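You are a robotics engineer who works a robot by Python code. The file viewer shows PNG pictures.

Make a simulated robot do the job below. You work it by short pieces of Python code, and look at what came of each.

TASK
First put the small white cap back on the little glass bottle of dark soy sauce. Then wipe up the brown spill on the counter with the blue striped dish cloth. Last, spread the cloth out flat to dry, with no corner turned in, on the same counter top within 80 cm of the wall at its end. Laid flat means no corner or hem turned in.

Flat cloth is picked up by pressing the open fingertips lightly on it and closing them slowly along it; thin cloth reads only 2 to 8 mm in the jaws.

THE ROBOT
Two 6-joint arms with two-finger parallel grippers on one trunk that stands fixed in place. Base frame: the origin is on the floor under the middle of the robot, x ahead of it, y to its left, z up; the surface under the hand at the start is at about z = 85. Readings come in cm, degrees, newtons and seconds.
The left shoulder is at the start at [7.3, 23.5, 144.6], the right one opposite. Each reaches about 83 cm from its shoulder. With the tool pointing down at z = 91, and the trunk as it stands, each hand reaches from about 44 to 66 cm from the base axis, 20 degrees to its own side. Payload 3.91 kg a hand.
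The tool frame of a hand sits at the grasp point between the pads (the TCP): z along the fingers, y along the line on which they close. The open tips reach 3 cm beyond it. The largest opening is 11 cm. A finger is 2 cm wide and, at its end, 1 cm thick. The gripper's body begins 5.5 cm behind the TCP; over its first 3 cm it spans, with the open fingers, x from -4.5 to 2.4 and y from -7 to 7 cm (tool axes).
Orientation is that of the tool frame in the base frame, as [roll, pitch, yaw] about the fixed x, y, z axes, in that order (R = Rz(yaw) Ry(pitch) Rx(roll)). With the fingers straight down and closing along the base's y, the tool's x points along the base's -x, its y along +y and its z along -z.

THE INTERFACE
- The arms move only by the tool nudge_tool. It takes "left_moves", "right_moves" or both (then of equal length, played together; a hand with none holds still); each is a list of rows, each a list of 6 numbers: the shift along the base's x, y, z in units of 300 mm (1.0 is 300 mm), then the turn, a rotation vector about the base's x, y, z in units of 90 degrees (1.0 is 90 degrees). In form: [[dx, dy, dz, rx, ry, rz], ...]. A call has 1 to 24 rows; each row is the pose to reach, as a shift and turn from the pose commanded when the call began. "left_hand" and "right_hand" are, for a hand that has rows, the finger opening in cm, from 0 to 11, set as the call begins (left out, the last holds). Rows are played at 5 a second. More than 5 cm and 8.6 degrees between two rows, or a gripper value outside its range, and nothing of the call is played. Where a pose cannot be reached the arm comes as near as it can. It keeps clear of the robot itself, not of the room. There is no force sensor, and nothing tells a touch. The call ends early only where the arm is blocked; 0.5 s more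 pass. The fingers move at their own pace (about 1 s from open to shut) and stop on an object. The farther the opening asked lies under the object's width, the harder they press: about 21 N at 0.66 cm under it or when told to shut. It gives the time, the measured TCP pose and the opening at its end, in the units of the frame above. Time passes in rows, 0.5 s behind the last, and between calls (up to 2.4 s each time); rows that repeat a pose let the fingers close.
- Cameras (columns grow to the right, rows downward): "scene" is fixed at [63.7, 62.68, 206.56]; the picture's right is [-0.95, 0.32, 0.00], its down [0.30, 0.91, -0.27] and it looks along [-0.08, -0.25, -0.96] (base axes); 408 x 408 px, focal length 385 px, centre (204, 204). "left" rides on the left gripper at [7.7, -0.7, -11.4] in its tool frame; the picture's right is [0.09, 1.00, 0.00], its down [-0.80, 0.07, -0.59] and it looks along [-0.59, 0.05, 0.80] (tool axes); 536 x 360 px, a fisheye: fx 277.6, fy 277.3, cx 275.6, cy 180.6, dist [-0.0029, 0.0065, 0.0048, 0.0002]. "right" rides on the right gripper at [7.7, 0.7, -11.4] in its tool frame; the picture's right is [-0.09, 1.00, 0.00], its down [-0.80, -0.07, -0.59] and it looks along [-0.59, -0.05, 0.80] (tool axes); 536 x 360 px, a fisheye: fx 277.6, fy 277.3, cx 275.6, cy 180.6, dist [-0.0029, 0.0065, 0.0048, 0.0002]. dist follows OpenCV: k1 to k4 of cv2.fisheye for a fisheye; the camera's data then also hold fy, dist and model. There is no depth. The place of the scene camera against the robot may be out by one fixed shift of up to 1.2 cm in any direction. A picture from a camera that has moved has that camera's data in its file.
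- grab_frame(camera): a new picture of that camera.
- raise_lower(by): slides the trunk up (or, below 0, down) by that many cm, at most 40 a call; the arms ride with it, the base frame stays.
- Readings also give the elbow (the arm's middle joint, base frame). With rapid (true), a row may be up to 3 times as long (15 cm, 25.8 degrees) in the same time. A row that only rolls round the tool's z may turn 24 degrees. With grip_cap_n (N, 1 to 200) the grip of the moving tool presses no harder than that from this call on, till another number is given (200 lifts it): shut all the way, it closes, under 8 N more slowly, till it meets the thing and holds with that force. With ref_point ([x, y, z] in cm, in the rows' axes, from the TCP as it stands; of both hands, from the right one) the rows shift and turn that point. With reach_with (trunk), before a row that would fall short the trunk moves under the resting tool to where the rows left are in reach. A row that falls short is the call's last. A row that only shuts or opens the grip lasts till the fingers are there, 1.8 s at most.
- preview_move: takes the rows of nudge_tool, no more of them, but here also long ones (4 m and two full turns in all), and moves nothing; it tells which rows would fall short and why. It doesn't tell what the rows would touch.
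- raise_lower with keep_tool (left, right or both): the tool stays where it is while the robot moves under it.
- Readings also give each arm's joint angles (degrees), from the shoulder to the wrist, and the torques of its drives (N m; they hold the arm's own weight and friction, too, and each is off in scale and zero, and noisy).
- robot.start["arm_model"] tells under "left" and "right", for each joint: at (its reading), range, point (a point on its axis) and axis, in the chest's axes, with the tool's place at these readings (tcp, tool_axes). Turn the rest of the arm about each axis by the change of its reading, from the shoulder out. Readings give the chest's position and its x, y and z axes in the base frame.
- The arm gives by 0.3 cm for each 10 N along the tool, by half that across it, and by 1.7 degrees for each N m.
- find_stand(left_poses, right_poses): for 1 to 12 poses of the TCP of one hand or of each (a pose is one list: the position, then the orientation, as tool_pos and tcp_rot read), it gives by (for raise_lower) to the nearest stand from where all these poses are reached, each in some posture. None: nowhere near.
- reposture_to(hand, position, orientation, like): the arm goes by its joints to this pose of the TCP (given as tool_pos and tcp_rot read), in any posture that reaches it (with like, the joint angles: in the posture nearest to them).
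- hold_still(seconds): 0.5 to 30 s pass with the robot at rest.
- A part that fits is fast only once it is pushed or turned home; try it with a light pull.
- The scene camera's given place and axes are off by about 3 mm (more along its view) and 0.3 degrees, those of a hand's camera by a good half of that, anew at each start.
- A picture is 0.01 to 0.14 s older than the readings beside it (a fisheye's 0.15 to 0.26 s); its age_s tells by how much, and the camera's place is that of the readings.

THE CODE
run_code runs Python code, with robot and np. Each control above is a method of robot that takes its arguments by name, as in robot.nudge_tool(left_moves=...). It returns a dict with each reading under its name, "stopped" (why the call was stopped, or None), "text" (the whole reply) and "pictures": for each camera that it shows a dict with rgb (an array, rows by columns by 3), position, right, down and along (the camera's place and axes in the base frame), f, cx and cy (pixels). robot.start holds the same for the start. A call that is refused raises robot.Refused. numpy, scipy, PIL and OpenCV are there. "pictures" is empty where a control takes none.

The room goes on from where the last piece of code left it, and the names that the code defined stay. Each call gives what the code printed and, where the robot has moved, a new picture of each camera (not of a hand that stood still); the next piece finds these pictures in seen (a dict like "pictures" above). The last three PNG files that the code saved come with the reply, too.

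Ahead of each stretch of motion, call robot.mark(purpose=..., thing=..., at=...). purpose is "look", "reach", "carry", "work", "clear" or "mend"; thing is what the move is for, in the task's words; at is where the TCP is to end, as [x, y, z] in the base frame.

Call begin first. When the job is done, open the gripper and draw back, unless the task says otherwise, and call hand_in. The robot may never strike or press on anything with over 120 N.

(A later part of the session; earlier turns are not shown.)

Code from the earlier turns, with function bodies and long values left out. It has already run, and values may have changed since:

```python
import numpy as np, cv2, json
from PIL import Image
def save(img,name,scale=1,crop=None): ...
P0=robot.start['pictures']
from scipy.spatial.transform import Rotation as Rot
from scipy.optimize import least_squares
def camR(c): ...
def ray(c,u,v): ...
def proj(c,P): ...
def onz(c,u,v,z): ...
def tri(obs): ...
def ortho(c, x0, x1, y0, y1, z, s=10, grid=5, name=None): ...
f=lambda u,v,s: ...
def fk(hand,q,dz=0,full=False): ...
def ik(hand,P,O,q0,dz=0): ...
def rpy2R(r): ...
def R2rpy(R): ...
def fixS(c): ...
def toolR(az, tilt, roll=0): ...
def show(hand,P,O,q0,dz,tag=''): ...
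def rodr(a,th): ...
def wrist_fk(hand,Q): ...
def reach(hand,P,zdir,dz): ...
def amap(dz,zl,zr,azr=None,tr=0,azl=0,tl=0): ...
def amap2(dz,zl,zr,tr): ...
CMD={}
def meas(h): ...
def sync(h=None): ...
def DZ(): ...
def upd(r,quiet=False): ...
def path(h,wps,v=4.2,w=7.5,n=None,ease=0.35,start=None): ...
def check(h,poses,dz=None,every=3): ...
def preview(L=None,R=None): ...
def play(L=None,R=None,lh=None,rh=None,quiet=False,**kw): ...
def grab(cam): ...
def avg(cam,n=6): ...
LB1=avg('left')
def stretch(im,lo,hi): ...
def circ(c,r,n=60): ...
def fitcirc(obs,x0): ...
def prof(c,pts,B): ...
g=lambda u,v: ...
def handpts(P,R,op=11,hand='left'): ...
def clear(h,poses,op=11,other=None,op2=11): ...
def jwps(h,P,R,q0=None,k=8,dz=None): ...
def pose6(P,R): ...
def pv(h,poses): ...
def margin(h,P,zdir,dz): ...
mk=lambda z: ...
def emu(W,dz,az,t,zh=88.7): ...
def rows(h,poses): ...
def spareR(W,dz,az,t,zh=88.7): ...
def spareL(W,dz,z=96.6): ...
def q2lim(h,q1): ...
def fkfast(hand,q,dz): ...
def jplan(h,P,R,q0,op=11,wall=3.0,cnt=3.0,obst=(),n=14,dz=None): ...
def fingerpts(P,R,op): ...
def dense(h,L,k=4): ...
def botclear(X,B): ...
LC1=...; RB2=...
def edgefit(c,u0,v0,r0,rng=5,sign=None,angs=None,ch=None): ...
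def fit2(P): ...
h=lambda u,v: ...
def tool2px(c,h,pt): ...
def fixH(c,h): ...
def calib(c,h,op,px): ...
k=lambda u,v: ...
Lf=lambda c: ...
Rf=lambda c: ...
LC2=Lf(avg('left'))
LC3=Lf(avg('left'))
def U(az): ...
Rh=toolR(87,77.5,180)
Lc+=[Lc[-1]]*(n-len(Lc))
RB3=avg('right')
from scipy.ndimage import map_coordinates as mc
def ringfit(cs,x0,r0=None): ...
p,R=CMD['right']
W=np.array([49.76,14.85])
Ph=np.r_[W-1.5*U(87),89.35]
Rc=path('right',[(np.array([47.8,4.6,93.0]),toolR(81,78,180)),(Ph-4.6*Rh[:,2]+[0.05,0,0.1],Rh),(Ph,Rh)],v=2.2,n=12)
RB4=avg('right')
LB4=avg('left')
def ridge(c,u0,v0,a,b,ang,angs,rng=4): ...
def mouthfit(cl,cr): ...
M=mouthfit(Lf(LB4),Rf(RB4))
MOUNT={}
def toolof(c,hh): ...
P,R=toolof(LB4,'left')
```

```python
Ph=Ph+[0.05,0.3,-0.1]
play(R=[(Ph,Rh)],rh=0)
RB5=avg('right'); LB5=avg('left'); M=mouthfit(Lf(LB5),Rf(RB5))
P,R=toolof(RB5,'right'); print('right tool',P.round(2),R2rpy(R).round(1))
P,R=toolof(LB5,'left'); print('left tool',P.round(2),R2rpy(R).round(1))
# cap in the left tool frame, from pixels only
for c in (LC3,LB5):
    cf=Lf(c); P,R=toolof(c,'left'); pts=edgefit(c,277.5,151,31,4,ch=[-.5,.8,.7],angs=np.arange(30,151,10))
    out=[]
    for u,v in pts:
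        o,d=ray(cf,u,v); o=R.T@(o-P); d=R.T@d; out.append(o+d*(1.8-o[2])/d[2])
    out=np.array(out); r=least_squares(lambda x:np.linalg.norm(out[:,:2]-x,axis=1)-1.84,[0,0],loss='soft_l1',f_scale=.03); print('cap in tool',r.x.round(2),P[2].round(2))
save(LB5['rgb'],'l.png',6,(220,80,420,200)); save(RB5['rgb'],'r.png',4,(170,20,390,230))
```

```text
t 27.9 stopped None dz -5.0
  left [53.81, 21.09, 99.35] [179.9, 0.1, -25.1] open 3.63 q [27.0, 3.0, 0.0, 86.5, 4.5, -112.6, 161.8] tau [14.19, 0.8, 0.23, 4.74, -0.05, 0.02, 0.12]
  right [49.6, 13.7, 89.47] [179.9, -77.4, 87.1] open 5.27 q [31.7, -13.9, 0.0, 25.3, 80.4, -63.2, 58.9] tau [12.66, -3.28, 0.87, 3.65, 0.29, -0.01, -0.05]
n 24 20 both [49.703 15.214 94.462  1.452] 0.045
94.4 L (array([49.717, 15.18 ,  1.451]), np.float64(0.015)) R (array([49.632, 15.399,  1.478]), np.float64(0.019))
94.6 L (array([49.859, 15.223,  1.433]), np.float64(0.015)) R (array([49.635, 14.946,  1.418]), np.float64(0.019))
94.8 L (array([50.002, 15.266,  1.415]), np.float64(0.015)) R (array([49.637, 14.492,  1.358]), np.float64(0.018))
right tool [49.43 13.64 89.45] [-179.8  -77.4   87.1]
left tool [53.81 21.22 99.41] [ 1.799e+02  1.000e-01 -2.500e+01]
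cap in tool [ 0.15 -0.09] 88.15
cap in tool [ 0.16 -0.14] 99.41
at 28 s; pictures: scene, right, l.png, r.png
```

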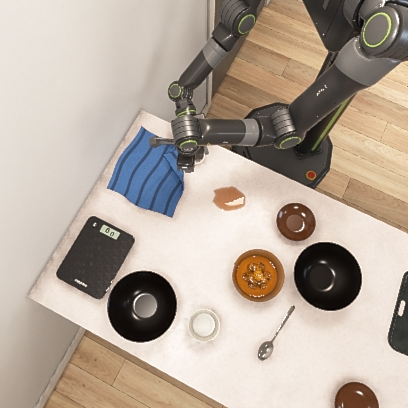

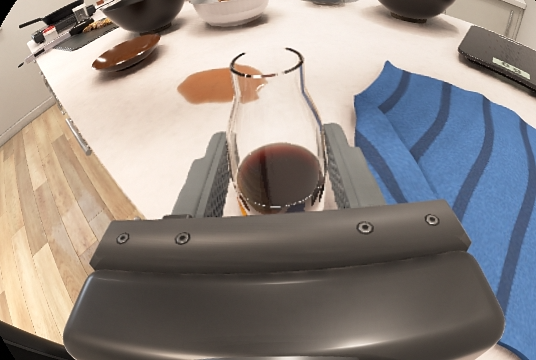

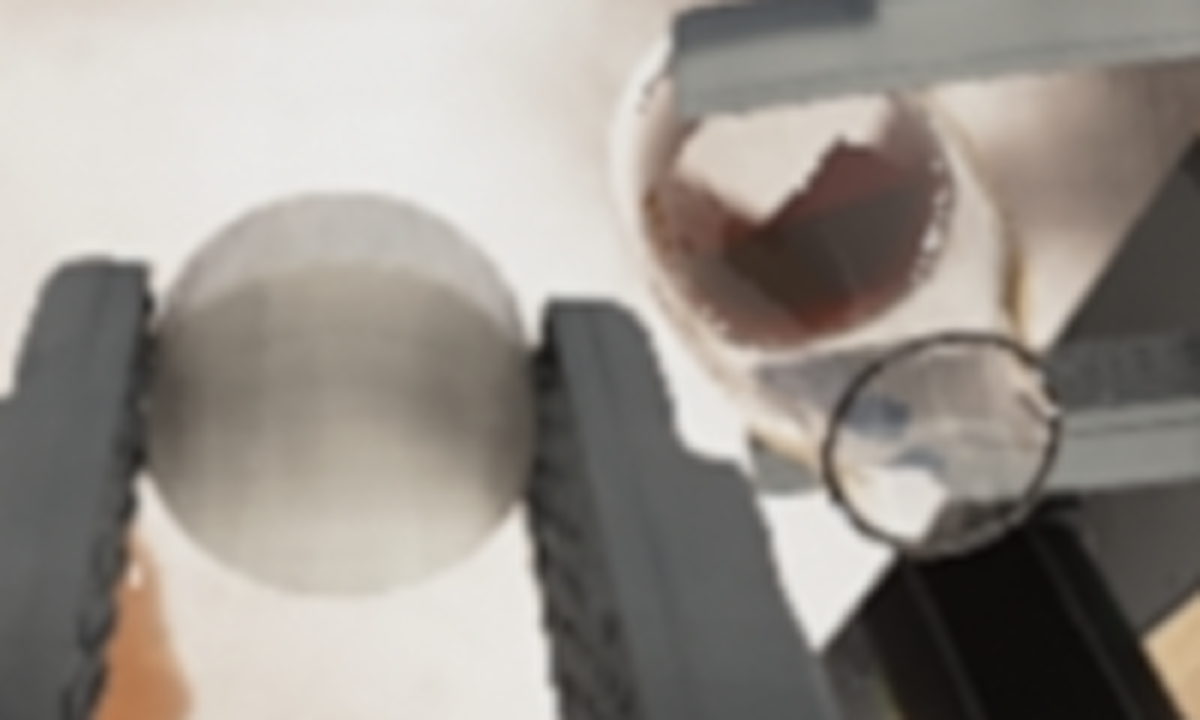

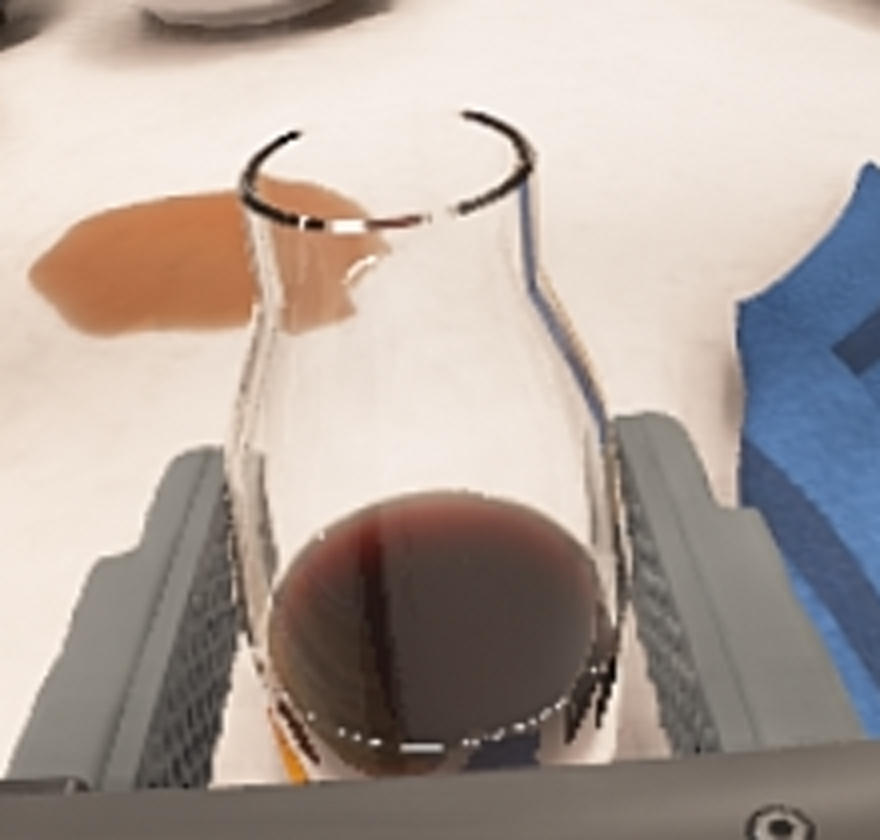

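```python
print({k:v[0].round(2) for k,v in MOUNT.items()})
CMD['left']=(np.array([53.80,21.10,99.35]),CMD['left'][1])
M=np.array([49.70,15.2,94.44]); A0=153
L=path('left',[(np.array([50.6,16.5,98.7]),toolR(A0,0)),(np.r_[M[:2],98.15],toolR(A0,0))],v=2.2); check('left',L); preview(L)
robot.mark(purpose='carry',thing='small white cap',at=[49.7,15.2,98.15])
play(L=L)
RB6=avg('right'); LB6=avg('left')
save(LB6['rgb'],'l.png',6,(190,70,390,210)); save(RB6['rgb'],'r.png',7,(185,0,345,120))
```

```text
{'left': array([  7.81,  -0.6 , -11.43]), 'right': array([  7.71,   0.63, -11.5 ])}
0 [53.5 20.7 99.3] q [  27.    3.    0.   86.    4. -112.  162.] err 0.00 elbow [ 26.  24. 109.]
3 [50.7 16.6 98.7] q [  23.   -5.    0.   91.   -4. -113.  159.] err 0.00 elbow [ 23.  20. 108.]
5 [49.7 15.2 98.2] q [  21.   -8.    0.   92.   -7. -113.  158.] err 0.00 elbow [ 22.  18. 108.]
every row is in reach
t 30.3 stopped None dz -5.0
  left [49.89, 15.08, 98.15] [179.8, 0.2, -27.0] open 3.63 q [21.3, -8.1, 0.0, 92.6, -7.2, -113.1, 158.2] tau [12.41, -1.8, 0.1, 4.56, 0.01, -0.02, 0.1]
  right [49.6, 13.7, 89.47] [179.8, -77.5, 87.2] open 5.27 q [31.8, -13.8, 0.0, 25.0, 80.6, -63.2, 58.7] tau [12.55, -3.05, 0.71, 4.04, 0.22, -0.03, 0.02]
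at 30 s; pictures: scene, left, l.png, r.png
```

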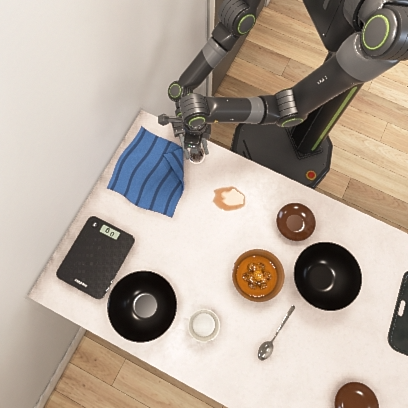

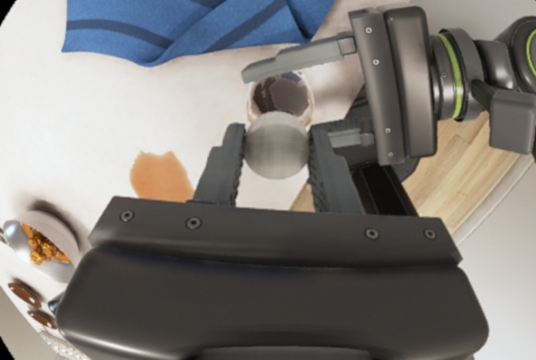

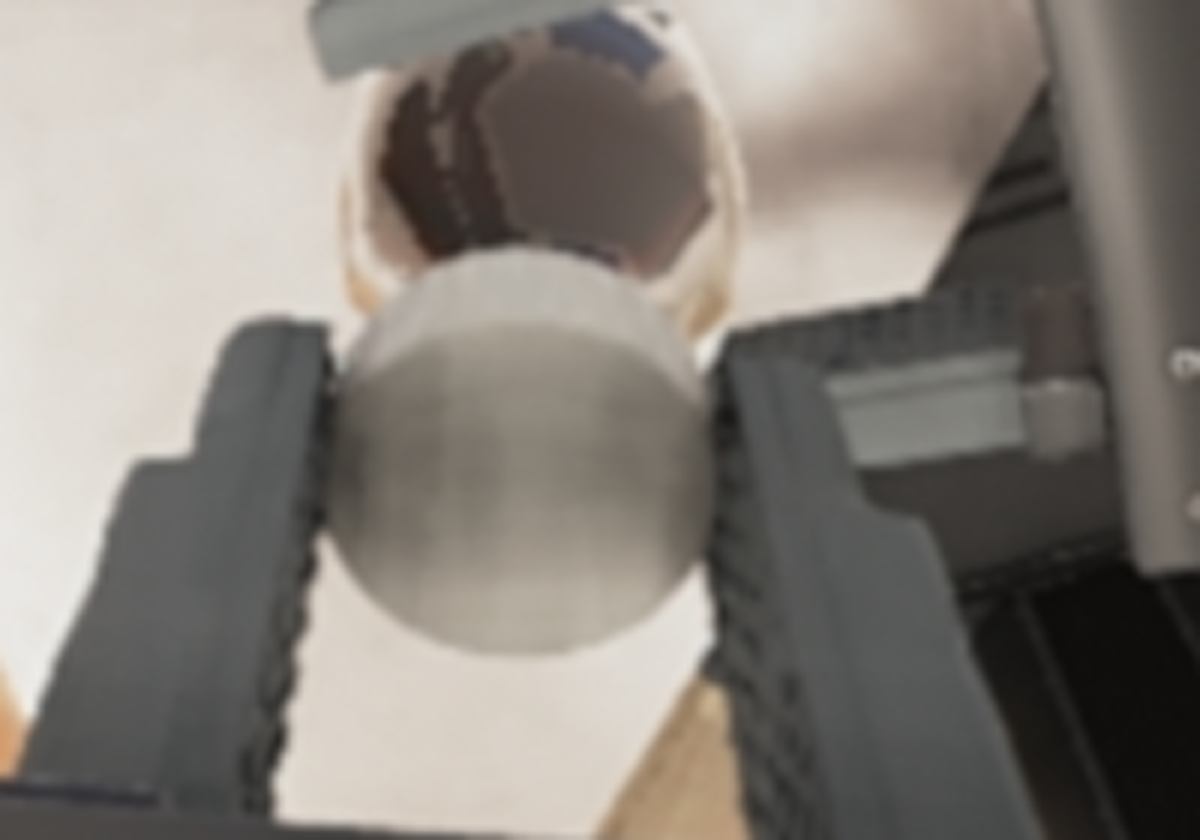

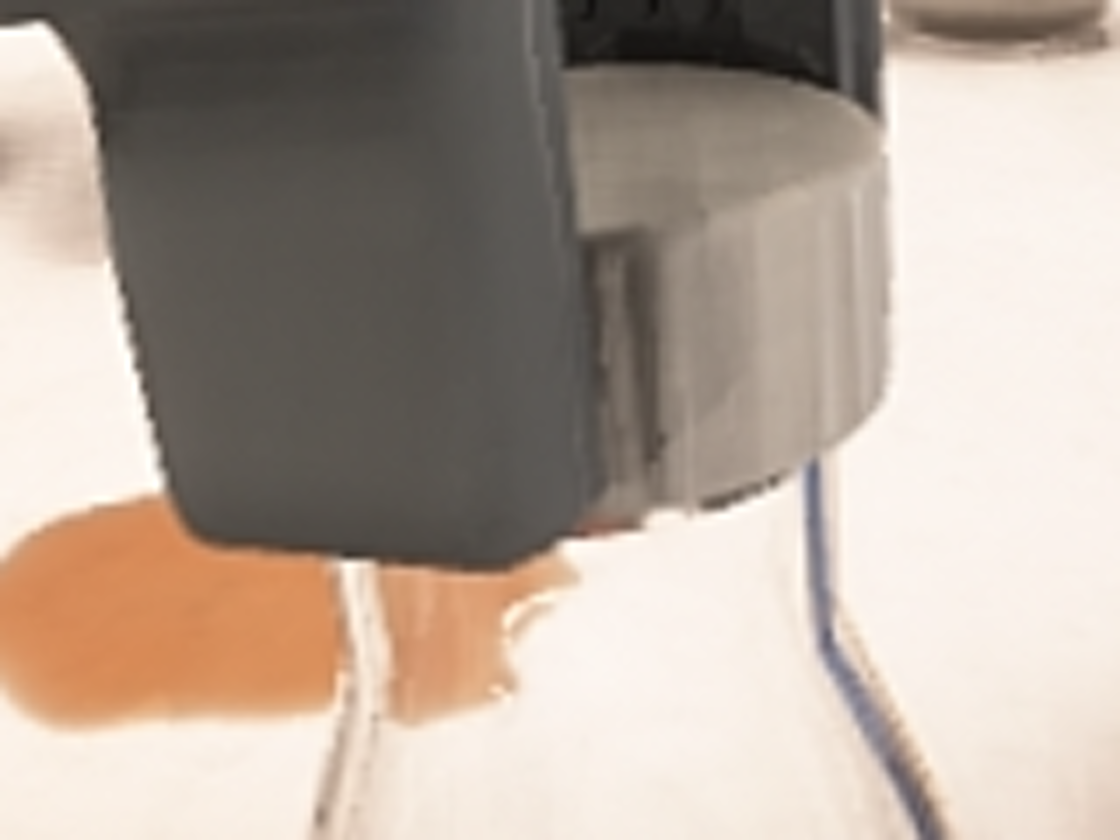

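```python
MOUNT['left']=(np.array([7.7,-.7,-11.4]),MOUNT['left'][1]); MOUNT['right']=(np.array([7.7,.7,-11.4]),MOUNT['right'][1])
for c,hh in ((LC1,'left'),(LC2,'left'),(LB5,'left'),(LB6,'left'),(RB5,'right'),(RB6,'right')): print(hh,toolof(c,hh)[0].round(2),R2rpy(toolof(c,hh)[1]).round(2))
cr=Rf(RB6); k7=lambda u,v:f(185*7+u,v,7)
top=[k7(*p) for p in [(580,68),(700,63),(780,76),(840,102),(886,147),(820,190),(700,222),(600,236)]]; bot=[k7(*p) for p in [(884,402),(850,442),(812,466),(740,494),(680,508)]]
def res(x): return np.array([np.linalg.norm(onz(cr,u,v,z)[:2]-x[:2])-1.83 for ps,z in ((top,x[2]),(bot,x[2]-x[3])) for u,v in ps])
r=least_squares(res,[49.8,15.1,96.4,1.45]); print('cap by right cam',r.x.round(2),r.fun.round(2))
cl=Lf(LB6); k6=lambda u,v:f(190*6+u,420+v,6)
topl=[k6(*p) for p in [(522,656),(400,617),(645,612),(330,490),(714,490),(522,322),(420,345),(630,352)]]
def res(x): return np.array([np.linalg.norm(onz(cl,u,v,x[2])[:2]-x[:2])-1.83 for u,v in topl])
r=least_squares(res,[49.8,15.1,96.4]); print('cap by left cam',r.x.round(2),r.fun.round(2)); print(fit2([onz(cl,u,v,96.43) for u,v in topl]))
im=cv2.resize(LB6['rgb'][50:210,200:360],None,fx=7,fy=7,interpolation=cv2.INTER_CUBIC)
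for z,rr in ((85,2.7),(89,2.72),(91,2.45),(94.44,1.55)):
    for u,v in proj(cl,circ([49.70,15.2,z],rr)): cv2.circle(im,(int((u-200+.5)*7),int((v-50+.5)*7)),1,(255,0,0),-1)
Image.fromarray(im).save('l.png')
```

```text
left [63.37 41.28 93.52] [ 1.7991e+02  1.5000e-01 -1.1812e+02]
left [63.8  40.87 88.19] [ 1.7976e+02 -1.4000e-01 -9.7670e+01]
left [53.87 21.08 99.44] [ 1.7988e+02  9.0000e-02 -2.4980e+01]
left [49.83 15.2  98.23] [ 1.7986e+02  1.0000e-02 -2.6890e+01]
right [49.36 13.55 89.49] [-179.8   -77.44   87.09]
right [49.37 13.54 89.49] [-179.86  -77.51   87.19]
cap by right cam [49.68 15.02 96.31  1.53] [-0.02  0.07 -0.02 -0.1   0.05  0.04  0.01 -0.04 -0.    0.    0.01  0.01
 -0.01]
cap by left cam [49.67 15.52 95.89] [ 0.03 -0.   -0.02 -0.02  0.    0.    0.02 -0.01]
(array([49.97 , 15.398,  1.756]), np.float64(0.011))
at 30 s; pictures: l.png
```

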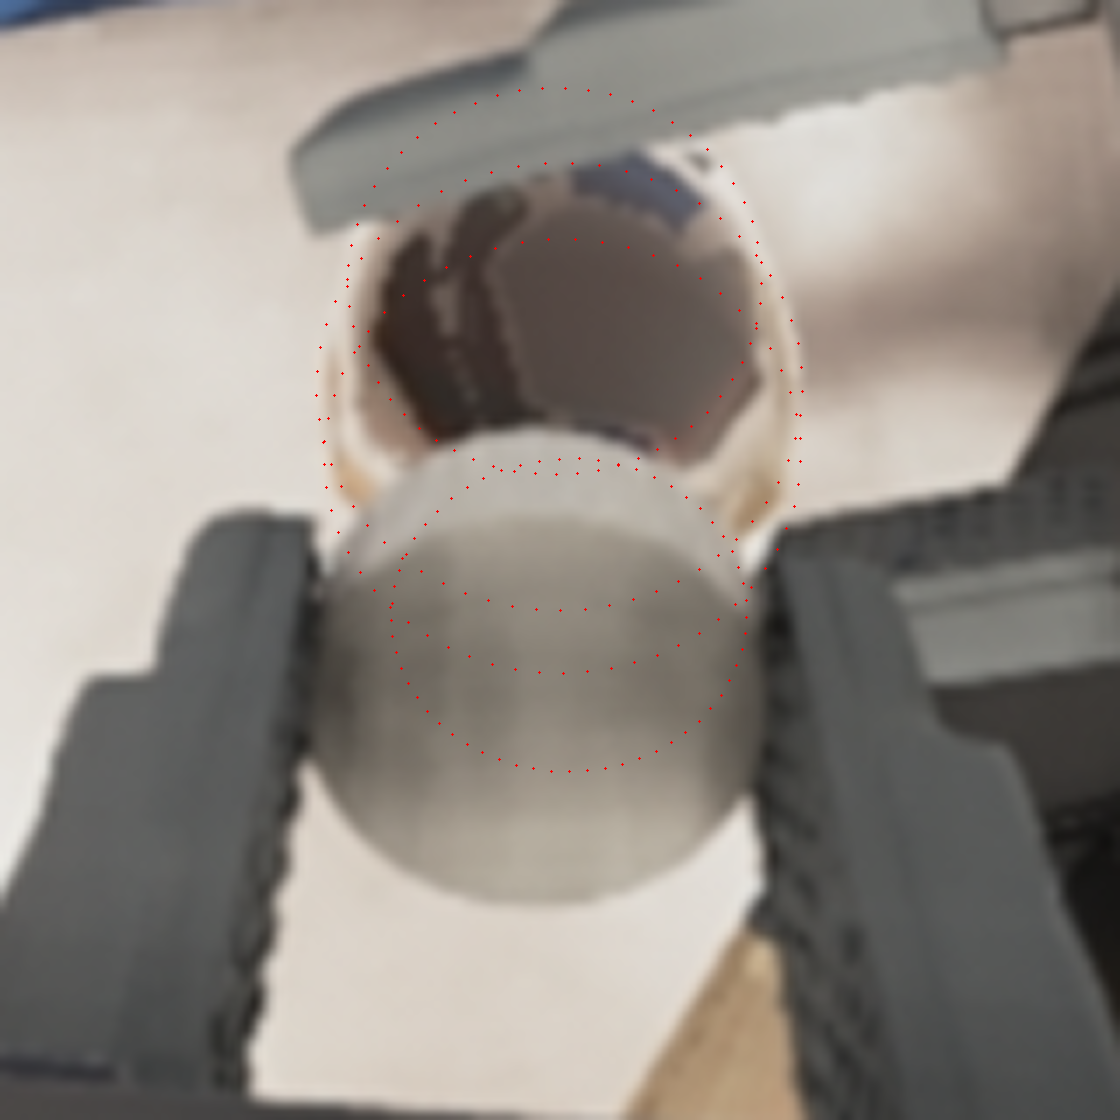

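```python
p0,Rs=CMD['left']; C=p0[:2]+[-0.06,-0.27]
robot.mark(purpose='carry',thing='small white cap',at=[49.75,14.95,96.6])
L=[(np.r_[C,z],Rs) for z in (98.1,97.85,97.5,97.1,96.8,96.6)]; preview(L)
play(L=L)
RB7=avg('right',3); LB7=avg('left',3); print(toolof(LB7,'left')[0].round(2),toolof(RB7,'right')[0].round(2))
save(LB7['rgb'],'l.png',6,(190,70,390,210)); save(RB7['rgb'],'r.png',6,(185,0,365,160))
```

```text
every row is in reach
t 31.7 stopped None dz -5.0
  left [49.79, 14.81, 96.75] [179.9, 0.2, -27.0] open 3.63 q [20.5, -8.6, 0.0, 90.7, -7.7, -110.4, 158.2] tau [10.36, -2.54, 0.19, 3.28, -0.05, 0.11, 0.07]
  right [49.6, 13.69, 89.47] [179.7, -77.5, 87.5] open 5.27 q [31.9, -13.8, 0.0, 24.8, 80.7, -63.2, 58.5] tau [12.62, -2.9, 0.55, 3.86, 0.31, -0.21, -0.05]
[49.72 14.95 96.69] [49.36 13.53 89.49]
at 32 s; pictures: scene, left, l.png, r.png
```

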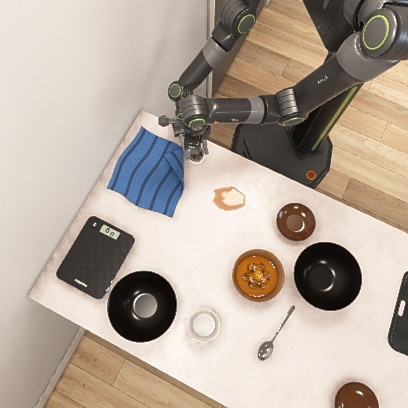

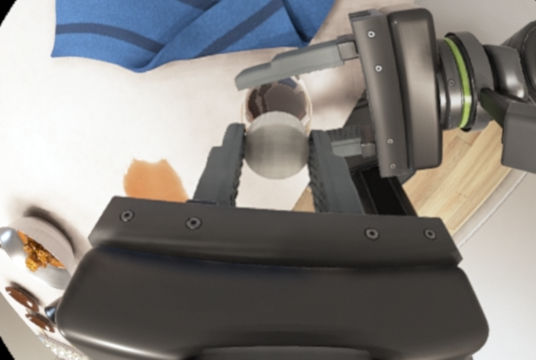

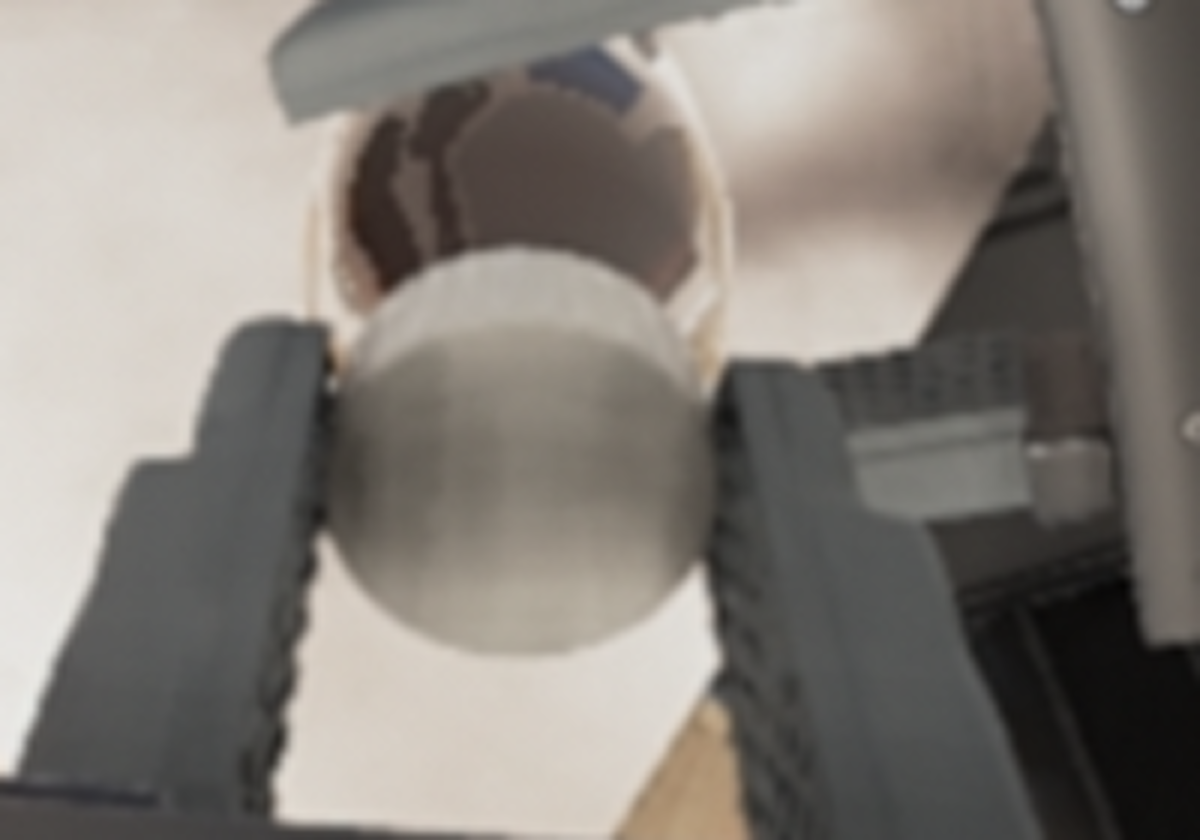

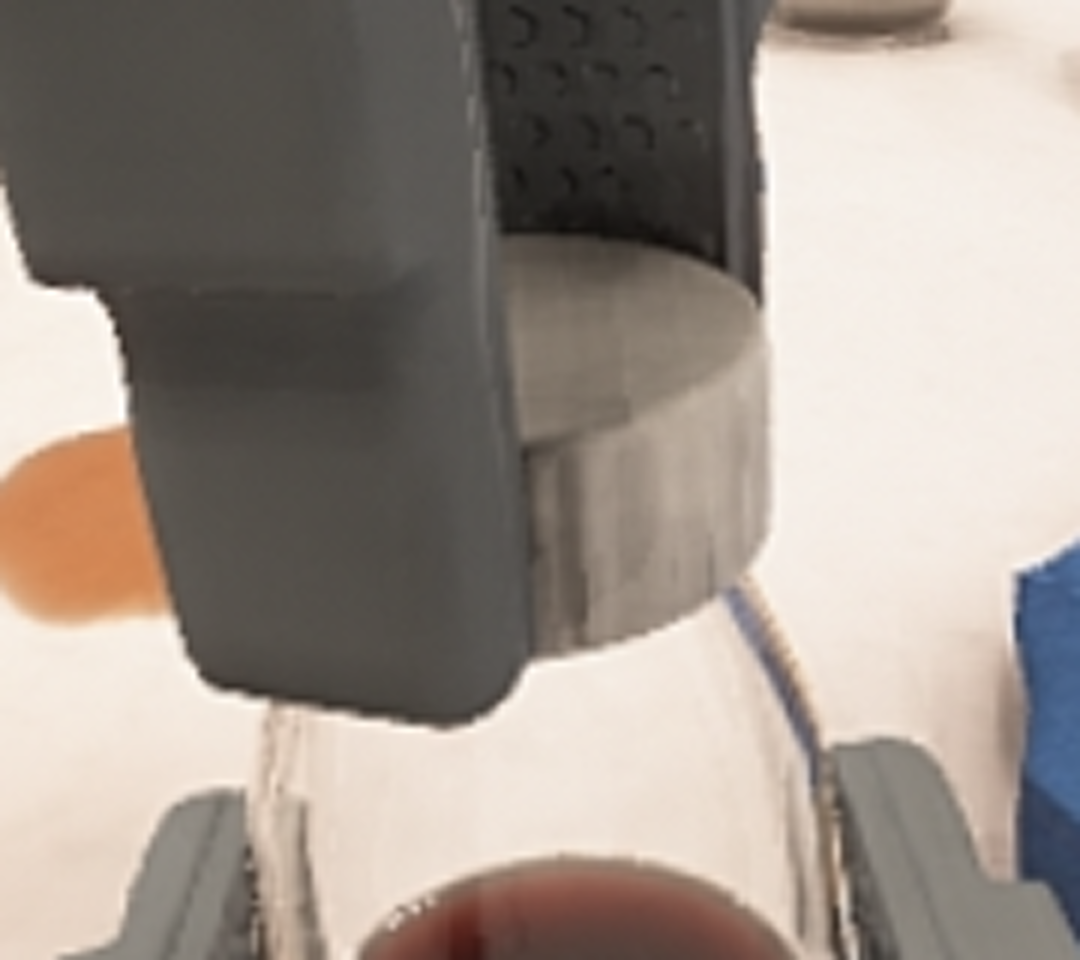

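```python
robot.mark(purpose='work',thing='small white cap (screw it on)',at=[49.75,14.95,96.4])
L=[(np.r_[C,96.5],toolR(A0-4,0)),(np.r_[C,96.4],toolR(A0-12,0))]+[(np.r_[C,96.4],toolR(A0-a,0)) for a in list(np.arange(27,250,16))+[260,266]]
print(len(L)); preview(L); clear('left',L,3.7,[meas('right')],5.3)
t=robot.preview_move(left_moves=rows('left',L))['text']
if 'every row' in t:
    play(L=L)
    RB8=avg('right',3); LB8=avg('left',3); print(toolof(LB8,'left')[0].round(2),toolof(RB8,'right')[0].round(2))
    save(LB8['rgb'],'l.png',6,(190,70,390,210)); save(RB8['rgb'],'r.png',4,(165,0,385,220))
```

```text
18
every row is in reach
left wall 14.2 counter 8.4 other 1.9 @11
Traceback (most recent call last):
  File "code40", line 7, in <module>
    play(L=L)
    ~~~~^^^^^
  File "code7", line 58, in play
    r=robot.nudge_tool(**a); upd(r,quiet or i+m<n); PIC.update(r.get('pictures') or {})
Refused: row 17 steps farther than a row can; nothing moved
at 32 s; pictures: scene
```

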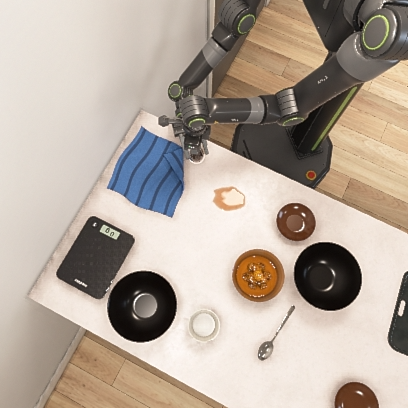

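```python
L=[(np.r_[C,96.5],toolR(A0-4,0)),(np.r_[C,96.4],toolR(A0-12,0))]+[(np.r_[C,96.4],toolR(A0-a,0)) for a in list(np.arange(27,252,16))+[262,267]]
play(L=L)
RB8=avg('right',3); LB8=avg('left',3); print(toolof(LB8,'left')[0].round(2),toolof(RB8,'right')[0].round(2))
save(LB8['rgb'],'l.png',6,(190,70,390,210)); save(RB8['rgb'],'r.png',4,(165,0,385,220))
```

```text
t 35.9 stopped None dz -4.9
  left [49.75, 14.66, 96.34] [-179.9, 0.3, 66.0] open 3.68 q [20.2, -8.4, 0.0, 90.5, -7.1, -109.9, -108.7] tau [12.67, -1.26, 0.24, 5.57, -0.08, 0.47, -0.01]
  right [49.76, 13.68, 89.48] [179.8, -77.3, 86.6] open 5.27 q [31.3, -14.0, 0.0, 26.0, 80.2, -62.6, 59.3] tau [11.9, -4.82, 0.48, 3.59, 0.21, -1.16, -0.1]
[49.71 14.87 96.43] [49.75 13.6  89.52]
at 36 s; pictures: scene, left, l.png, r.png
```

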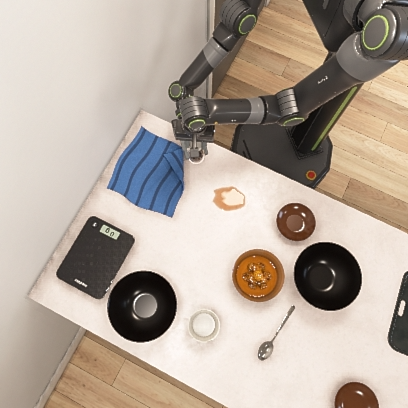

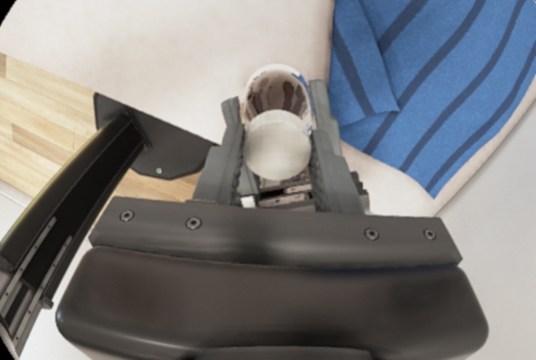

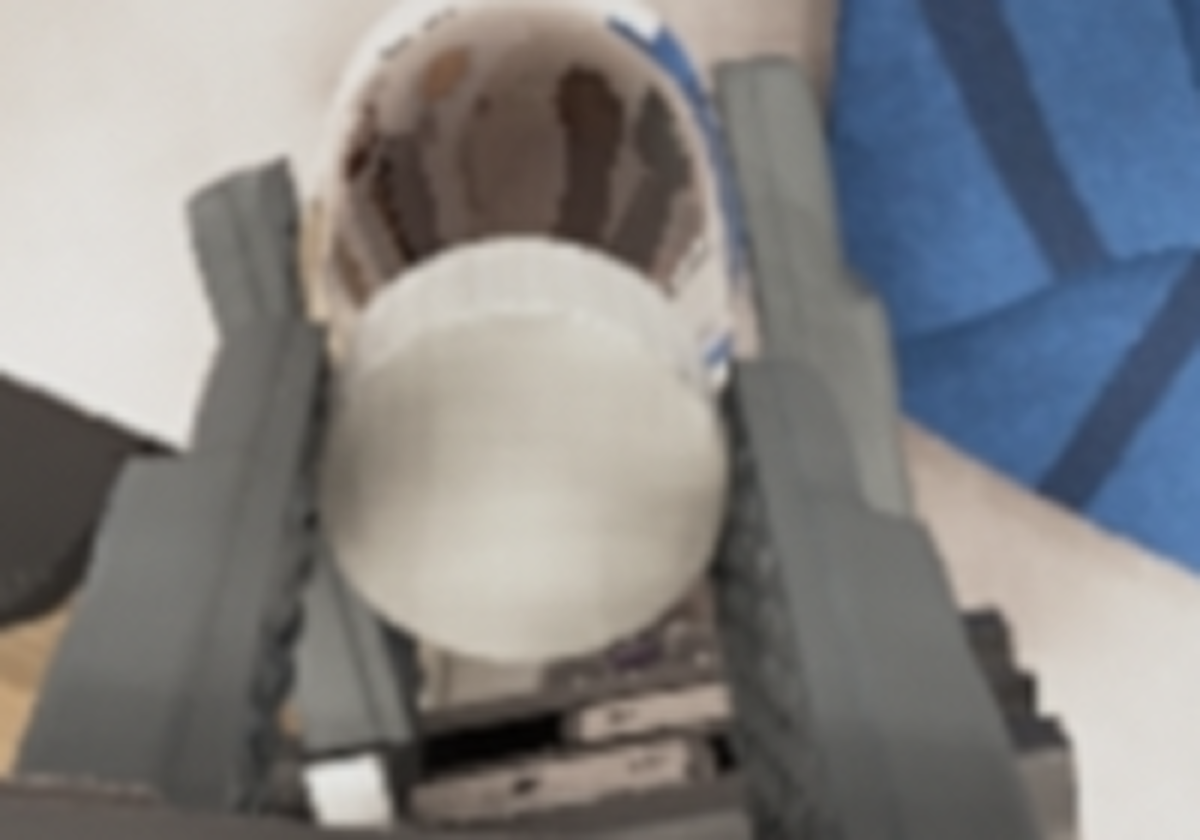

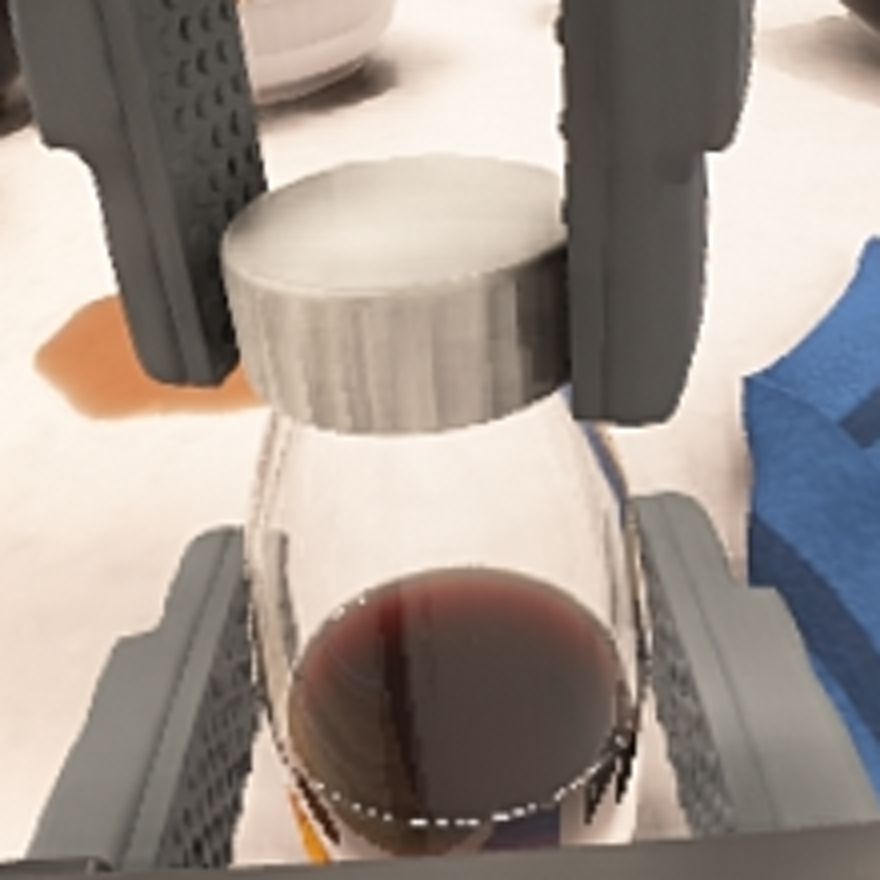

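```python
C2=C+[-0.04,0.06]
L=[(np.r_[C2,96.35],toolR(A0-a,0)) for a in (272,280,288,296,304,312,319,324)]; preview(L)
play(L=L)
RB9=avg('right',3); LB9=avg('left',3); print(toolof(LB9,'left')[0].round(2),toolof(RB9,'right')[0].round(2))
for i in range(4):
    r=robot.grab_frame(camera='right'); print(r.get('left_joint torques'),r.get('right_joint torques'))
save(LB9['rgb'],'l.png',6,(190,70,390,210)); save(RB9['rgb'],'r.png',4,(165,0,385,220))
```

```text
every row is in reach
t 37.7 stopped None dz -5.1
  left [49.75, 14.7, 96.31] [-179.7, 0.3, 9.1] open 3.67 q [20.4, -8.6, 0.0, 90.0, -7.9, -110.0, -165.7] tau [12.08, -3.07, 0.11, 4.63, 0.26, 0.35, 0.02]
  right [49.72, 13.64, 89.48] [-179.6, -77.4, 86.1] open 5.27 q [31.3, -13.9, 0.0, 25.9, 80.5, -62.7, 59.2] tau [12.42, -5.54, 0.76, 3.99, 0.31, -1.06, -0.09]
[49.76 15.04 96.43] [49.58 13.48 89.49]
None None
None None
None None
None None
at 38 s; pictures: scene, left, l.png, r.png
```

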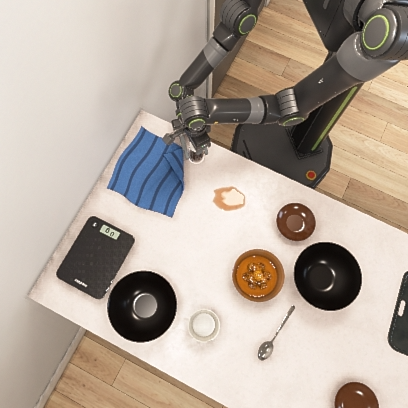

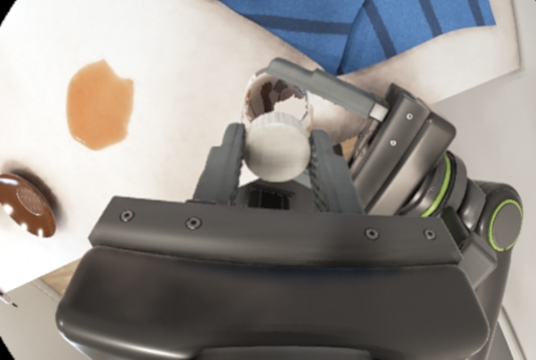

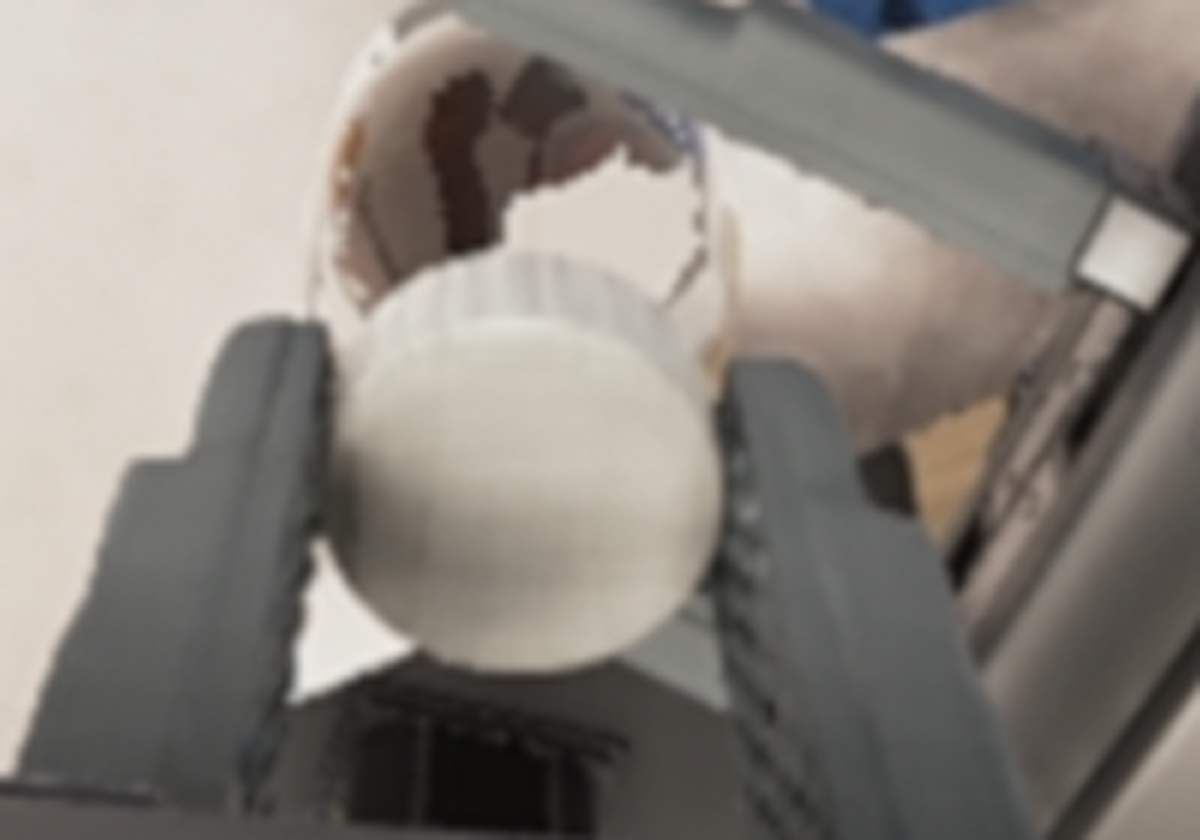

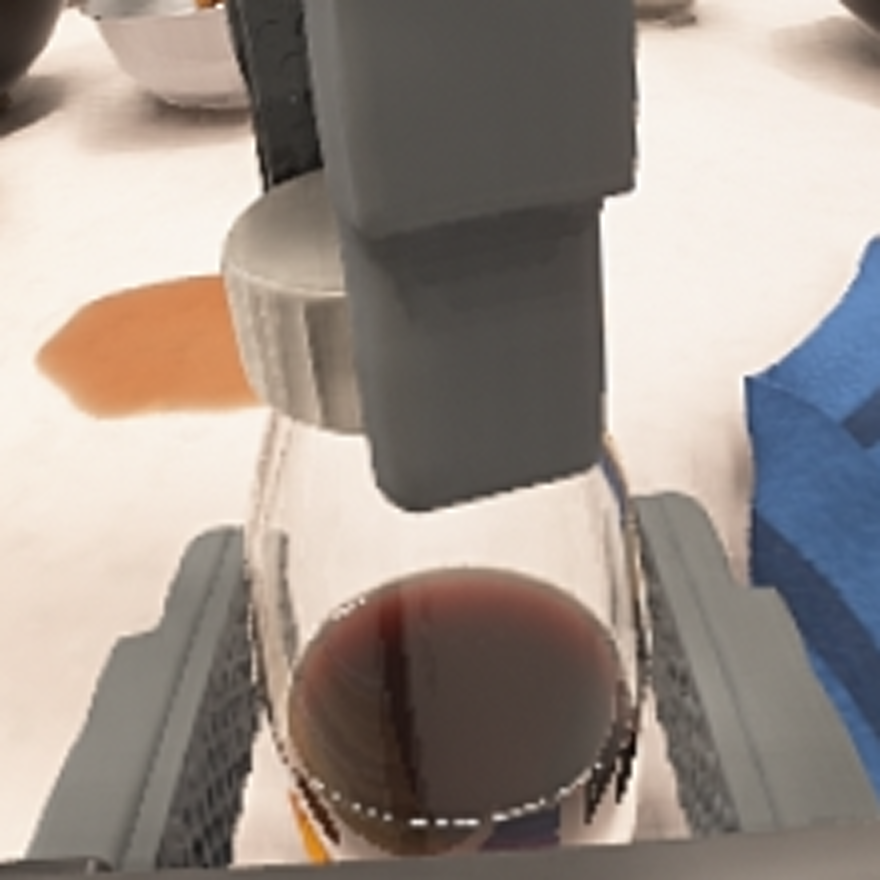

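```python
RB9=avg('right',8)
cr=lambda c:cv2.resize(stretch(c['rgb'],60,240)[30:120,210:320],None,fx=6,fy=6,interpolation=cv2.INTER_CUBIC)
d=np.clip(128+3*(RB9['rgb'].astype(float)-RB8['rgb']),0,255).astype(np.uint8)
Image.fromarray(np.vstack([np.hstack([cr(RB7),cr(RB8)]),np.hstack([cr(RB9),cv2.resize(d[30:120,210:320],None,fx=6,fy=6,interpolation=cv2.INTER_CUBIC)])])).save('r.png')
k4=lambda u,v:f(165*4+u,v,4)
top=[k4(*p) for p in [(222,258),(250,205),(330,168),(430,155),(520,165),(260,287),(330,295),(420,287),(520,262)]]; bot=[k4(*p) for p in [(250,385),(300,420),(380,433),(460,428),(540,400)]]
c=Rf(RB8)
def res(x): return np.array([np.linalg.norm(onz(c,u,v,z)[:2]-x[:2])-1.83 for ps,z in ((top,x[2]),(bot,x[2]-x[3])) for u,v in ps])
r=least_squares(res,[49.8,15.1,94.6,1.45]); print('cap by right cam',r.x.round(2),r.fun.round(2))
r=robot.hold_still(seconds=0.5) if False else None
```

```text
cap by right cam [49.96 15.21 94.85  1.56] [ 0.01 -0.02  0.02 -0.02 -0.01  0.05  0.01 -0.05 -0.02  0.01 -0.04 -0.04
  0.02  0.06]
at 38 s; pictures: r.png
```

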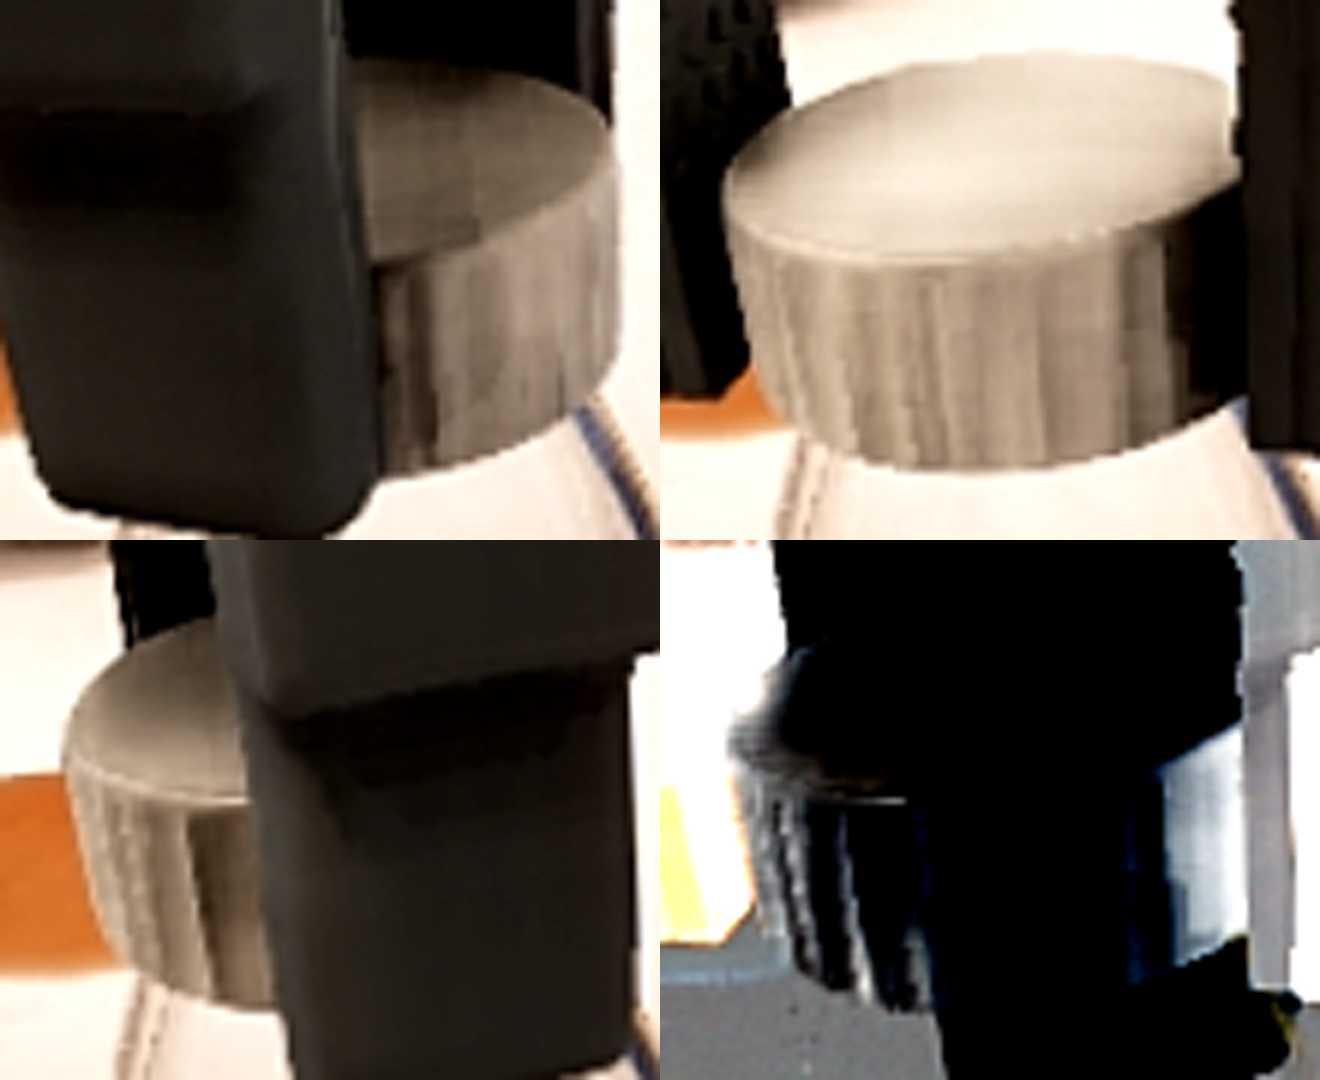

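```python
def unroll(c,cx,cy,ztop,a0,a1,r=1.83,h=1.5):
    A=np.radians(np.arange(a0,a1,.25)); Z=np.linspace(ztop+.25,ztop-h-.25,100); AA,ZZ=np.meshgrid(A,Z)
    uv=proj(c,np.stack([cx+r*np.cos(AA),cy+r*np.sin(AA),ZZ],-1)).astype(np.float32)
    return cv2.remap(c['rgb'],uv[...,0],uv[...,1],cv2.INTER_CUBIC)
c8=Rf(RB8); c9=dict(c8); c9['rgb']=RB9['rgb']; c7=dict(c8); c7['rgb']=RB7['rgb']
ims=[unroll(c,49.96,15.21,94.85,-170,-10) for c in (c7,c8,c9)]
def hp(im):
    g=im.astype(np.float32).mean(2); g=cv2.GaussianBlur(g,(0,0),sigmaX=.1,sigmaY=6); b=cv2.GaussianBlur(g,(0,0),sigmaX=20,sigmaY=.1); return np.dstack([np.clip(128+900*(g-b)/(b+20),0,255).astype(np.uint8)]*3)
save(np.vstack(ims+[hp(i) for i in ims]),'r.png',2)
def cropL(c): return cv2.resize(stretch(c['rgb'],120,230)[105:145,240:315],None,fx=14,fy=6,interpolation=cv2.INTER_CUBIC)
Image.fromarray(np.vstack([cropL(c) for c in (LC3,LB7,LB8,avg('left',8))])).save('l.png')
```

```text
at 38 s; pictures: r.png, l.png
```

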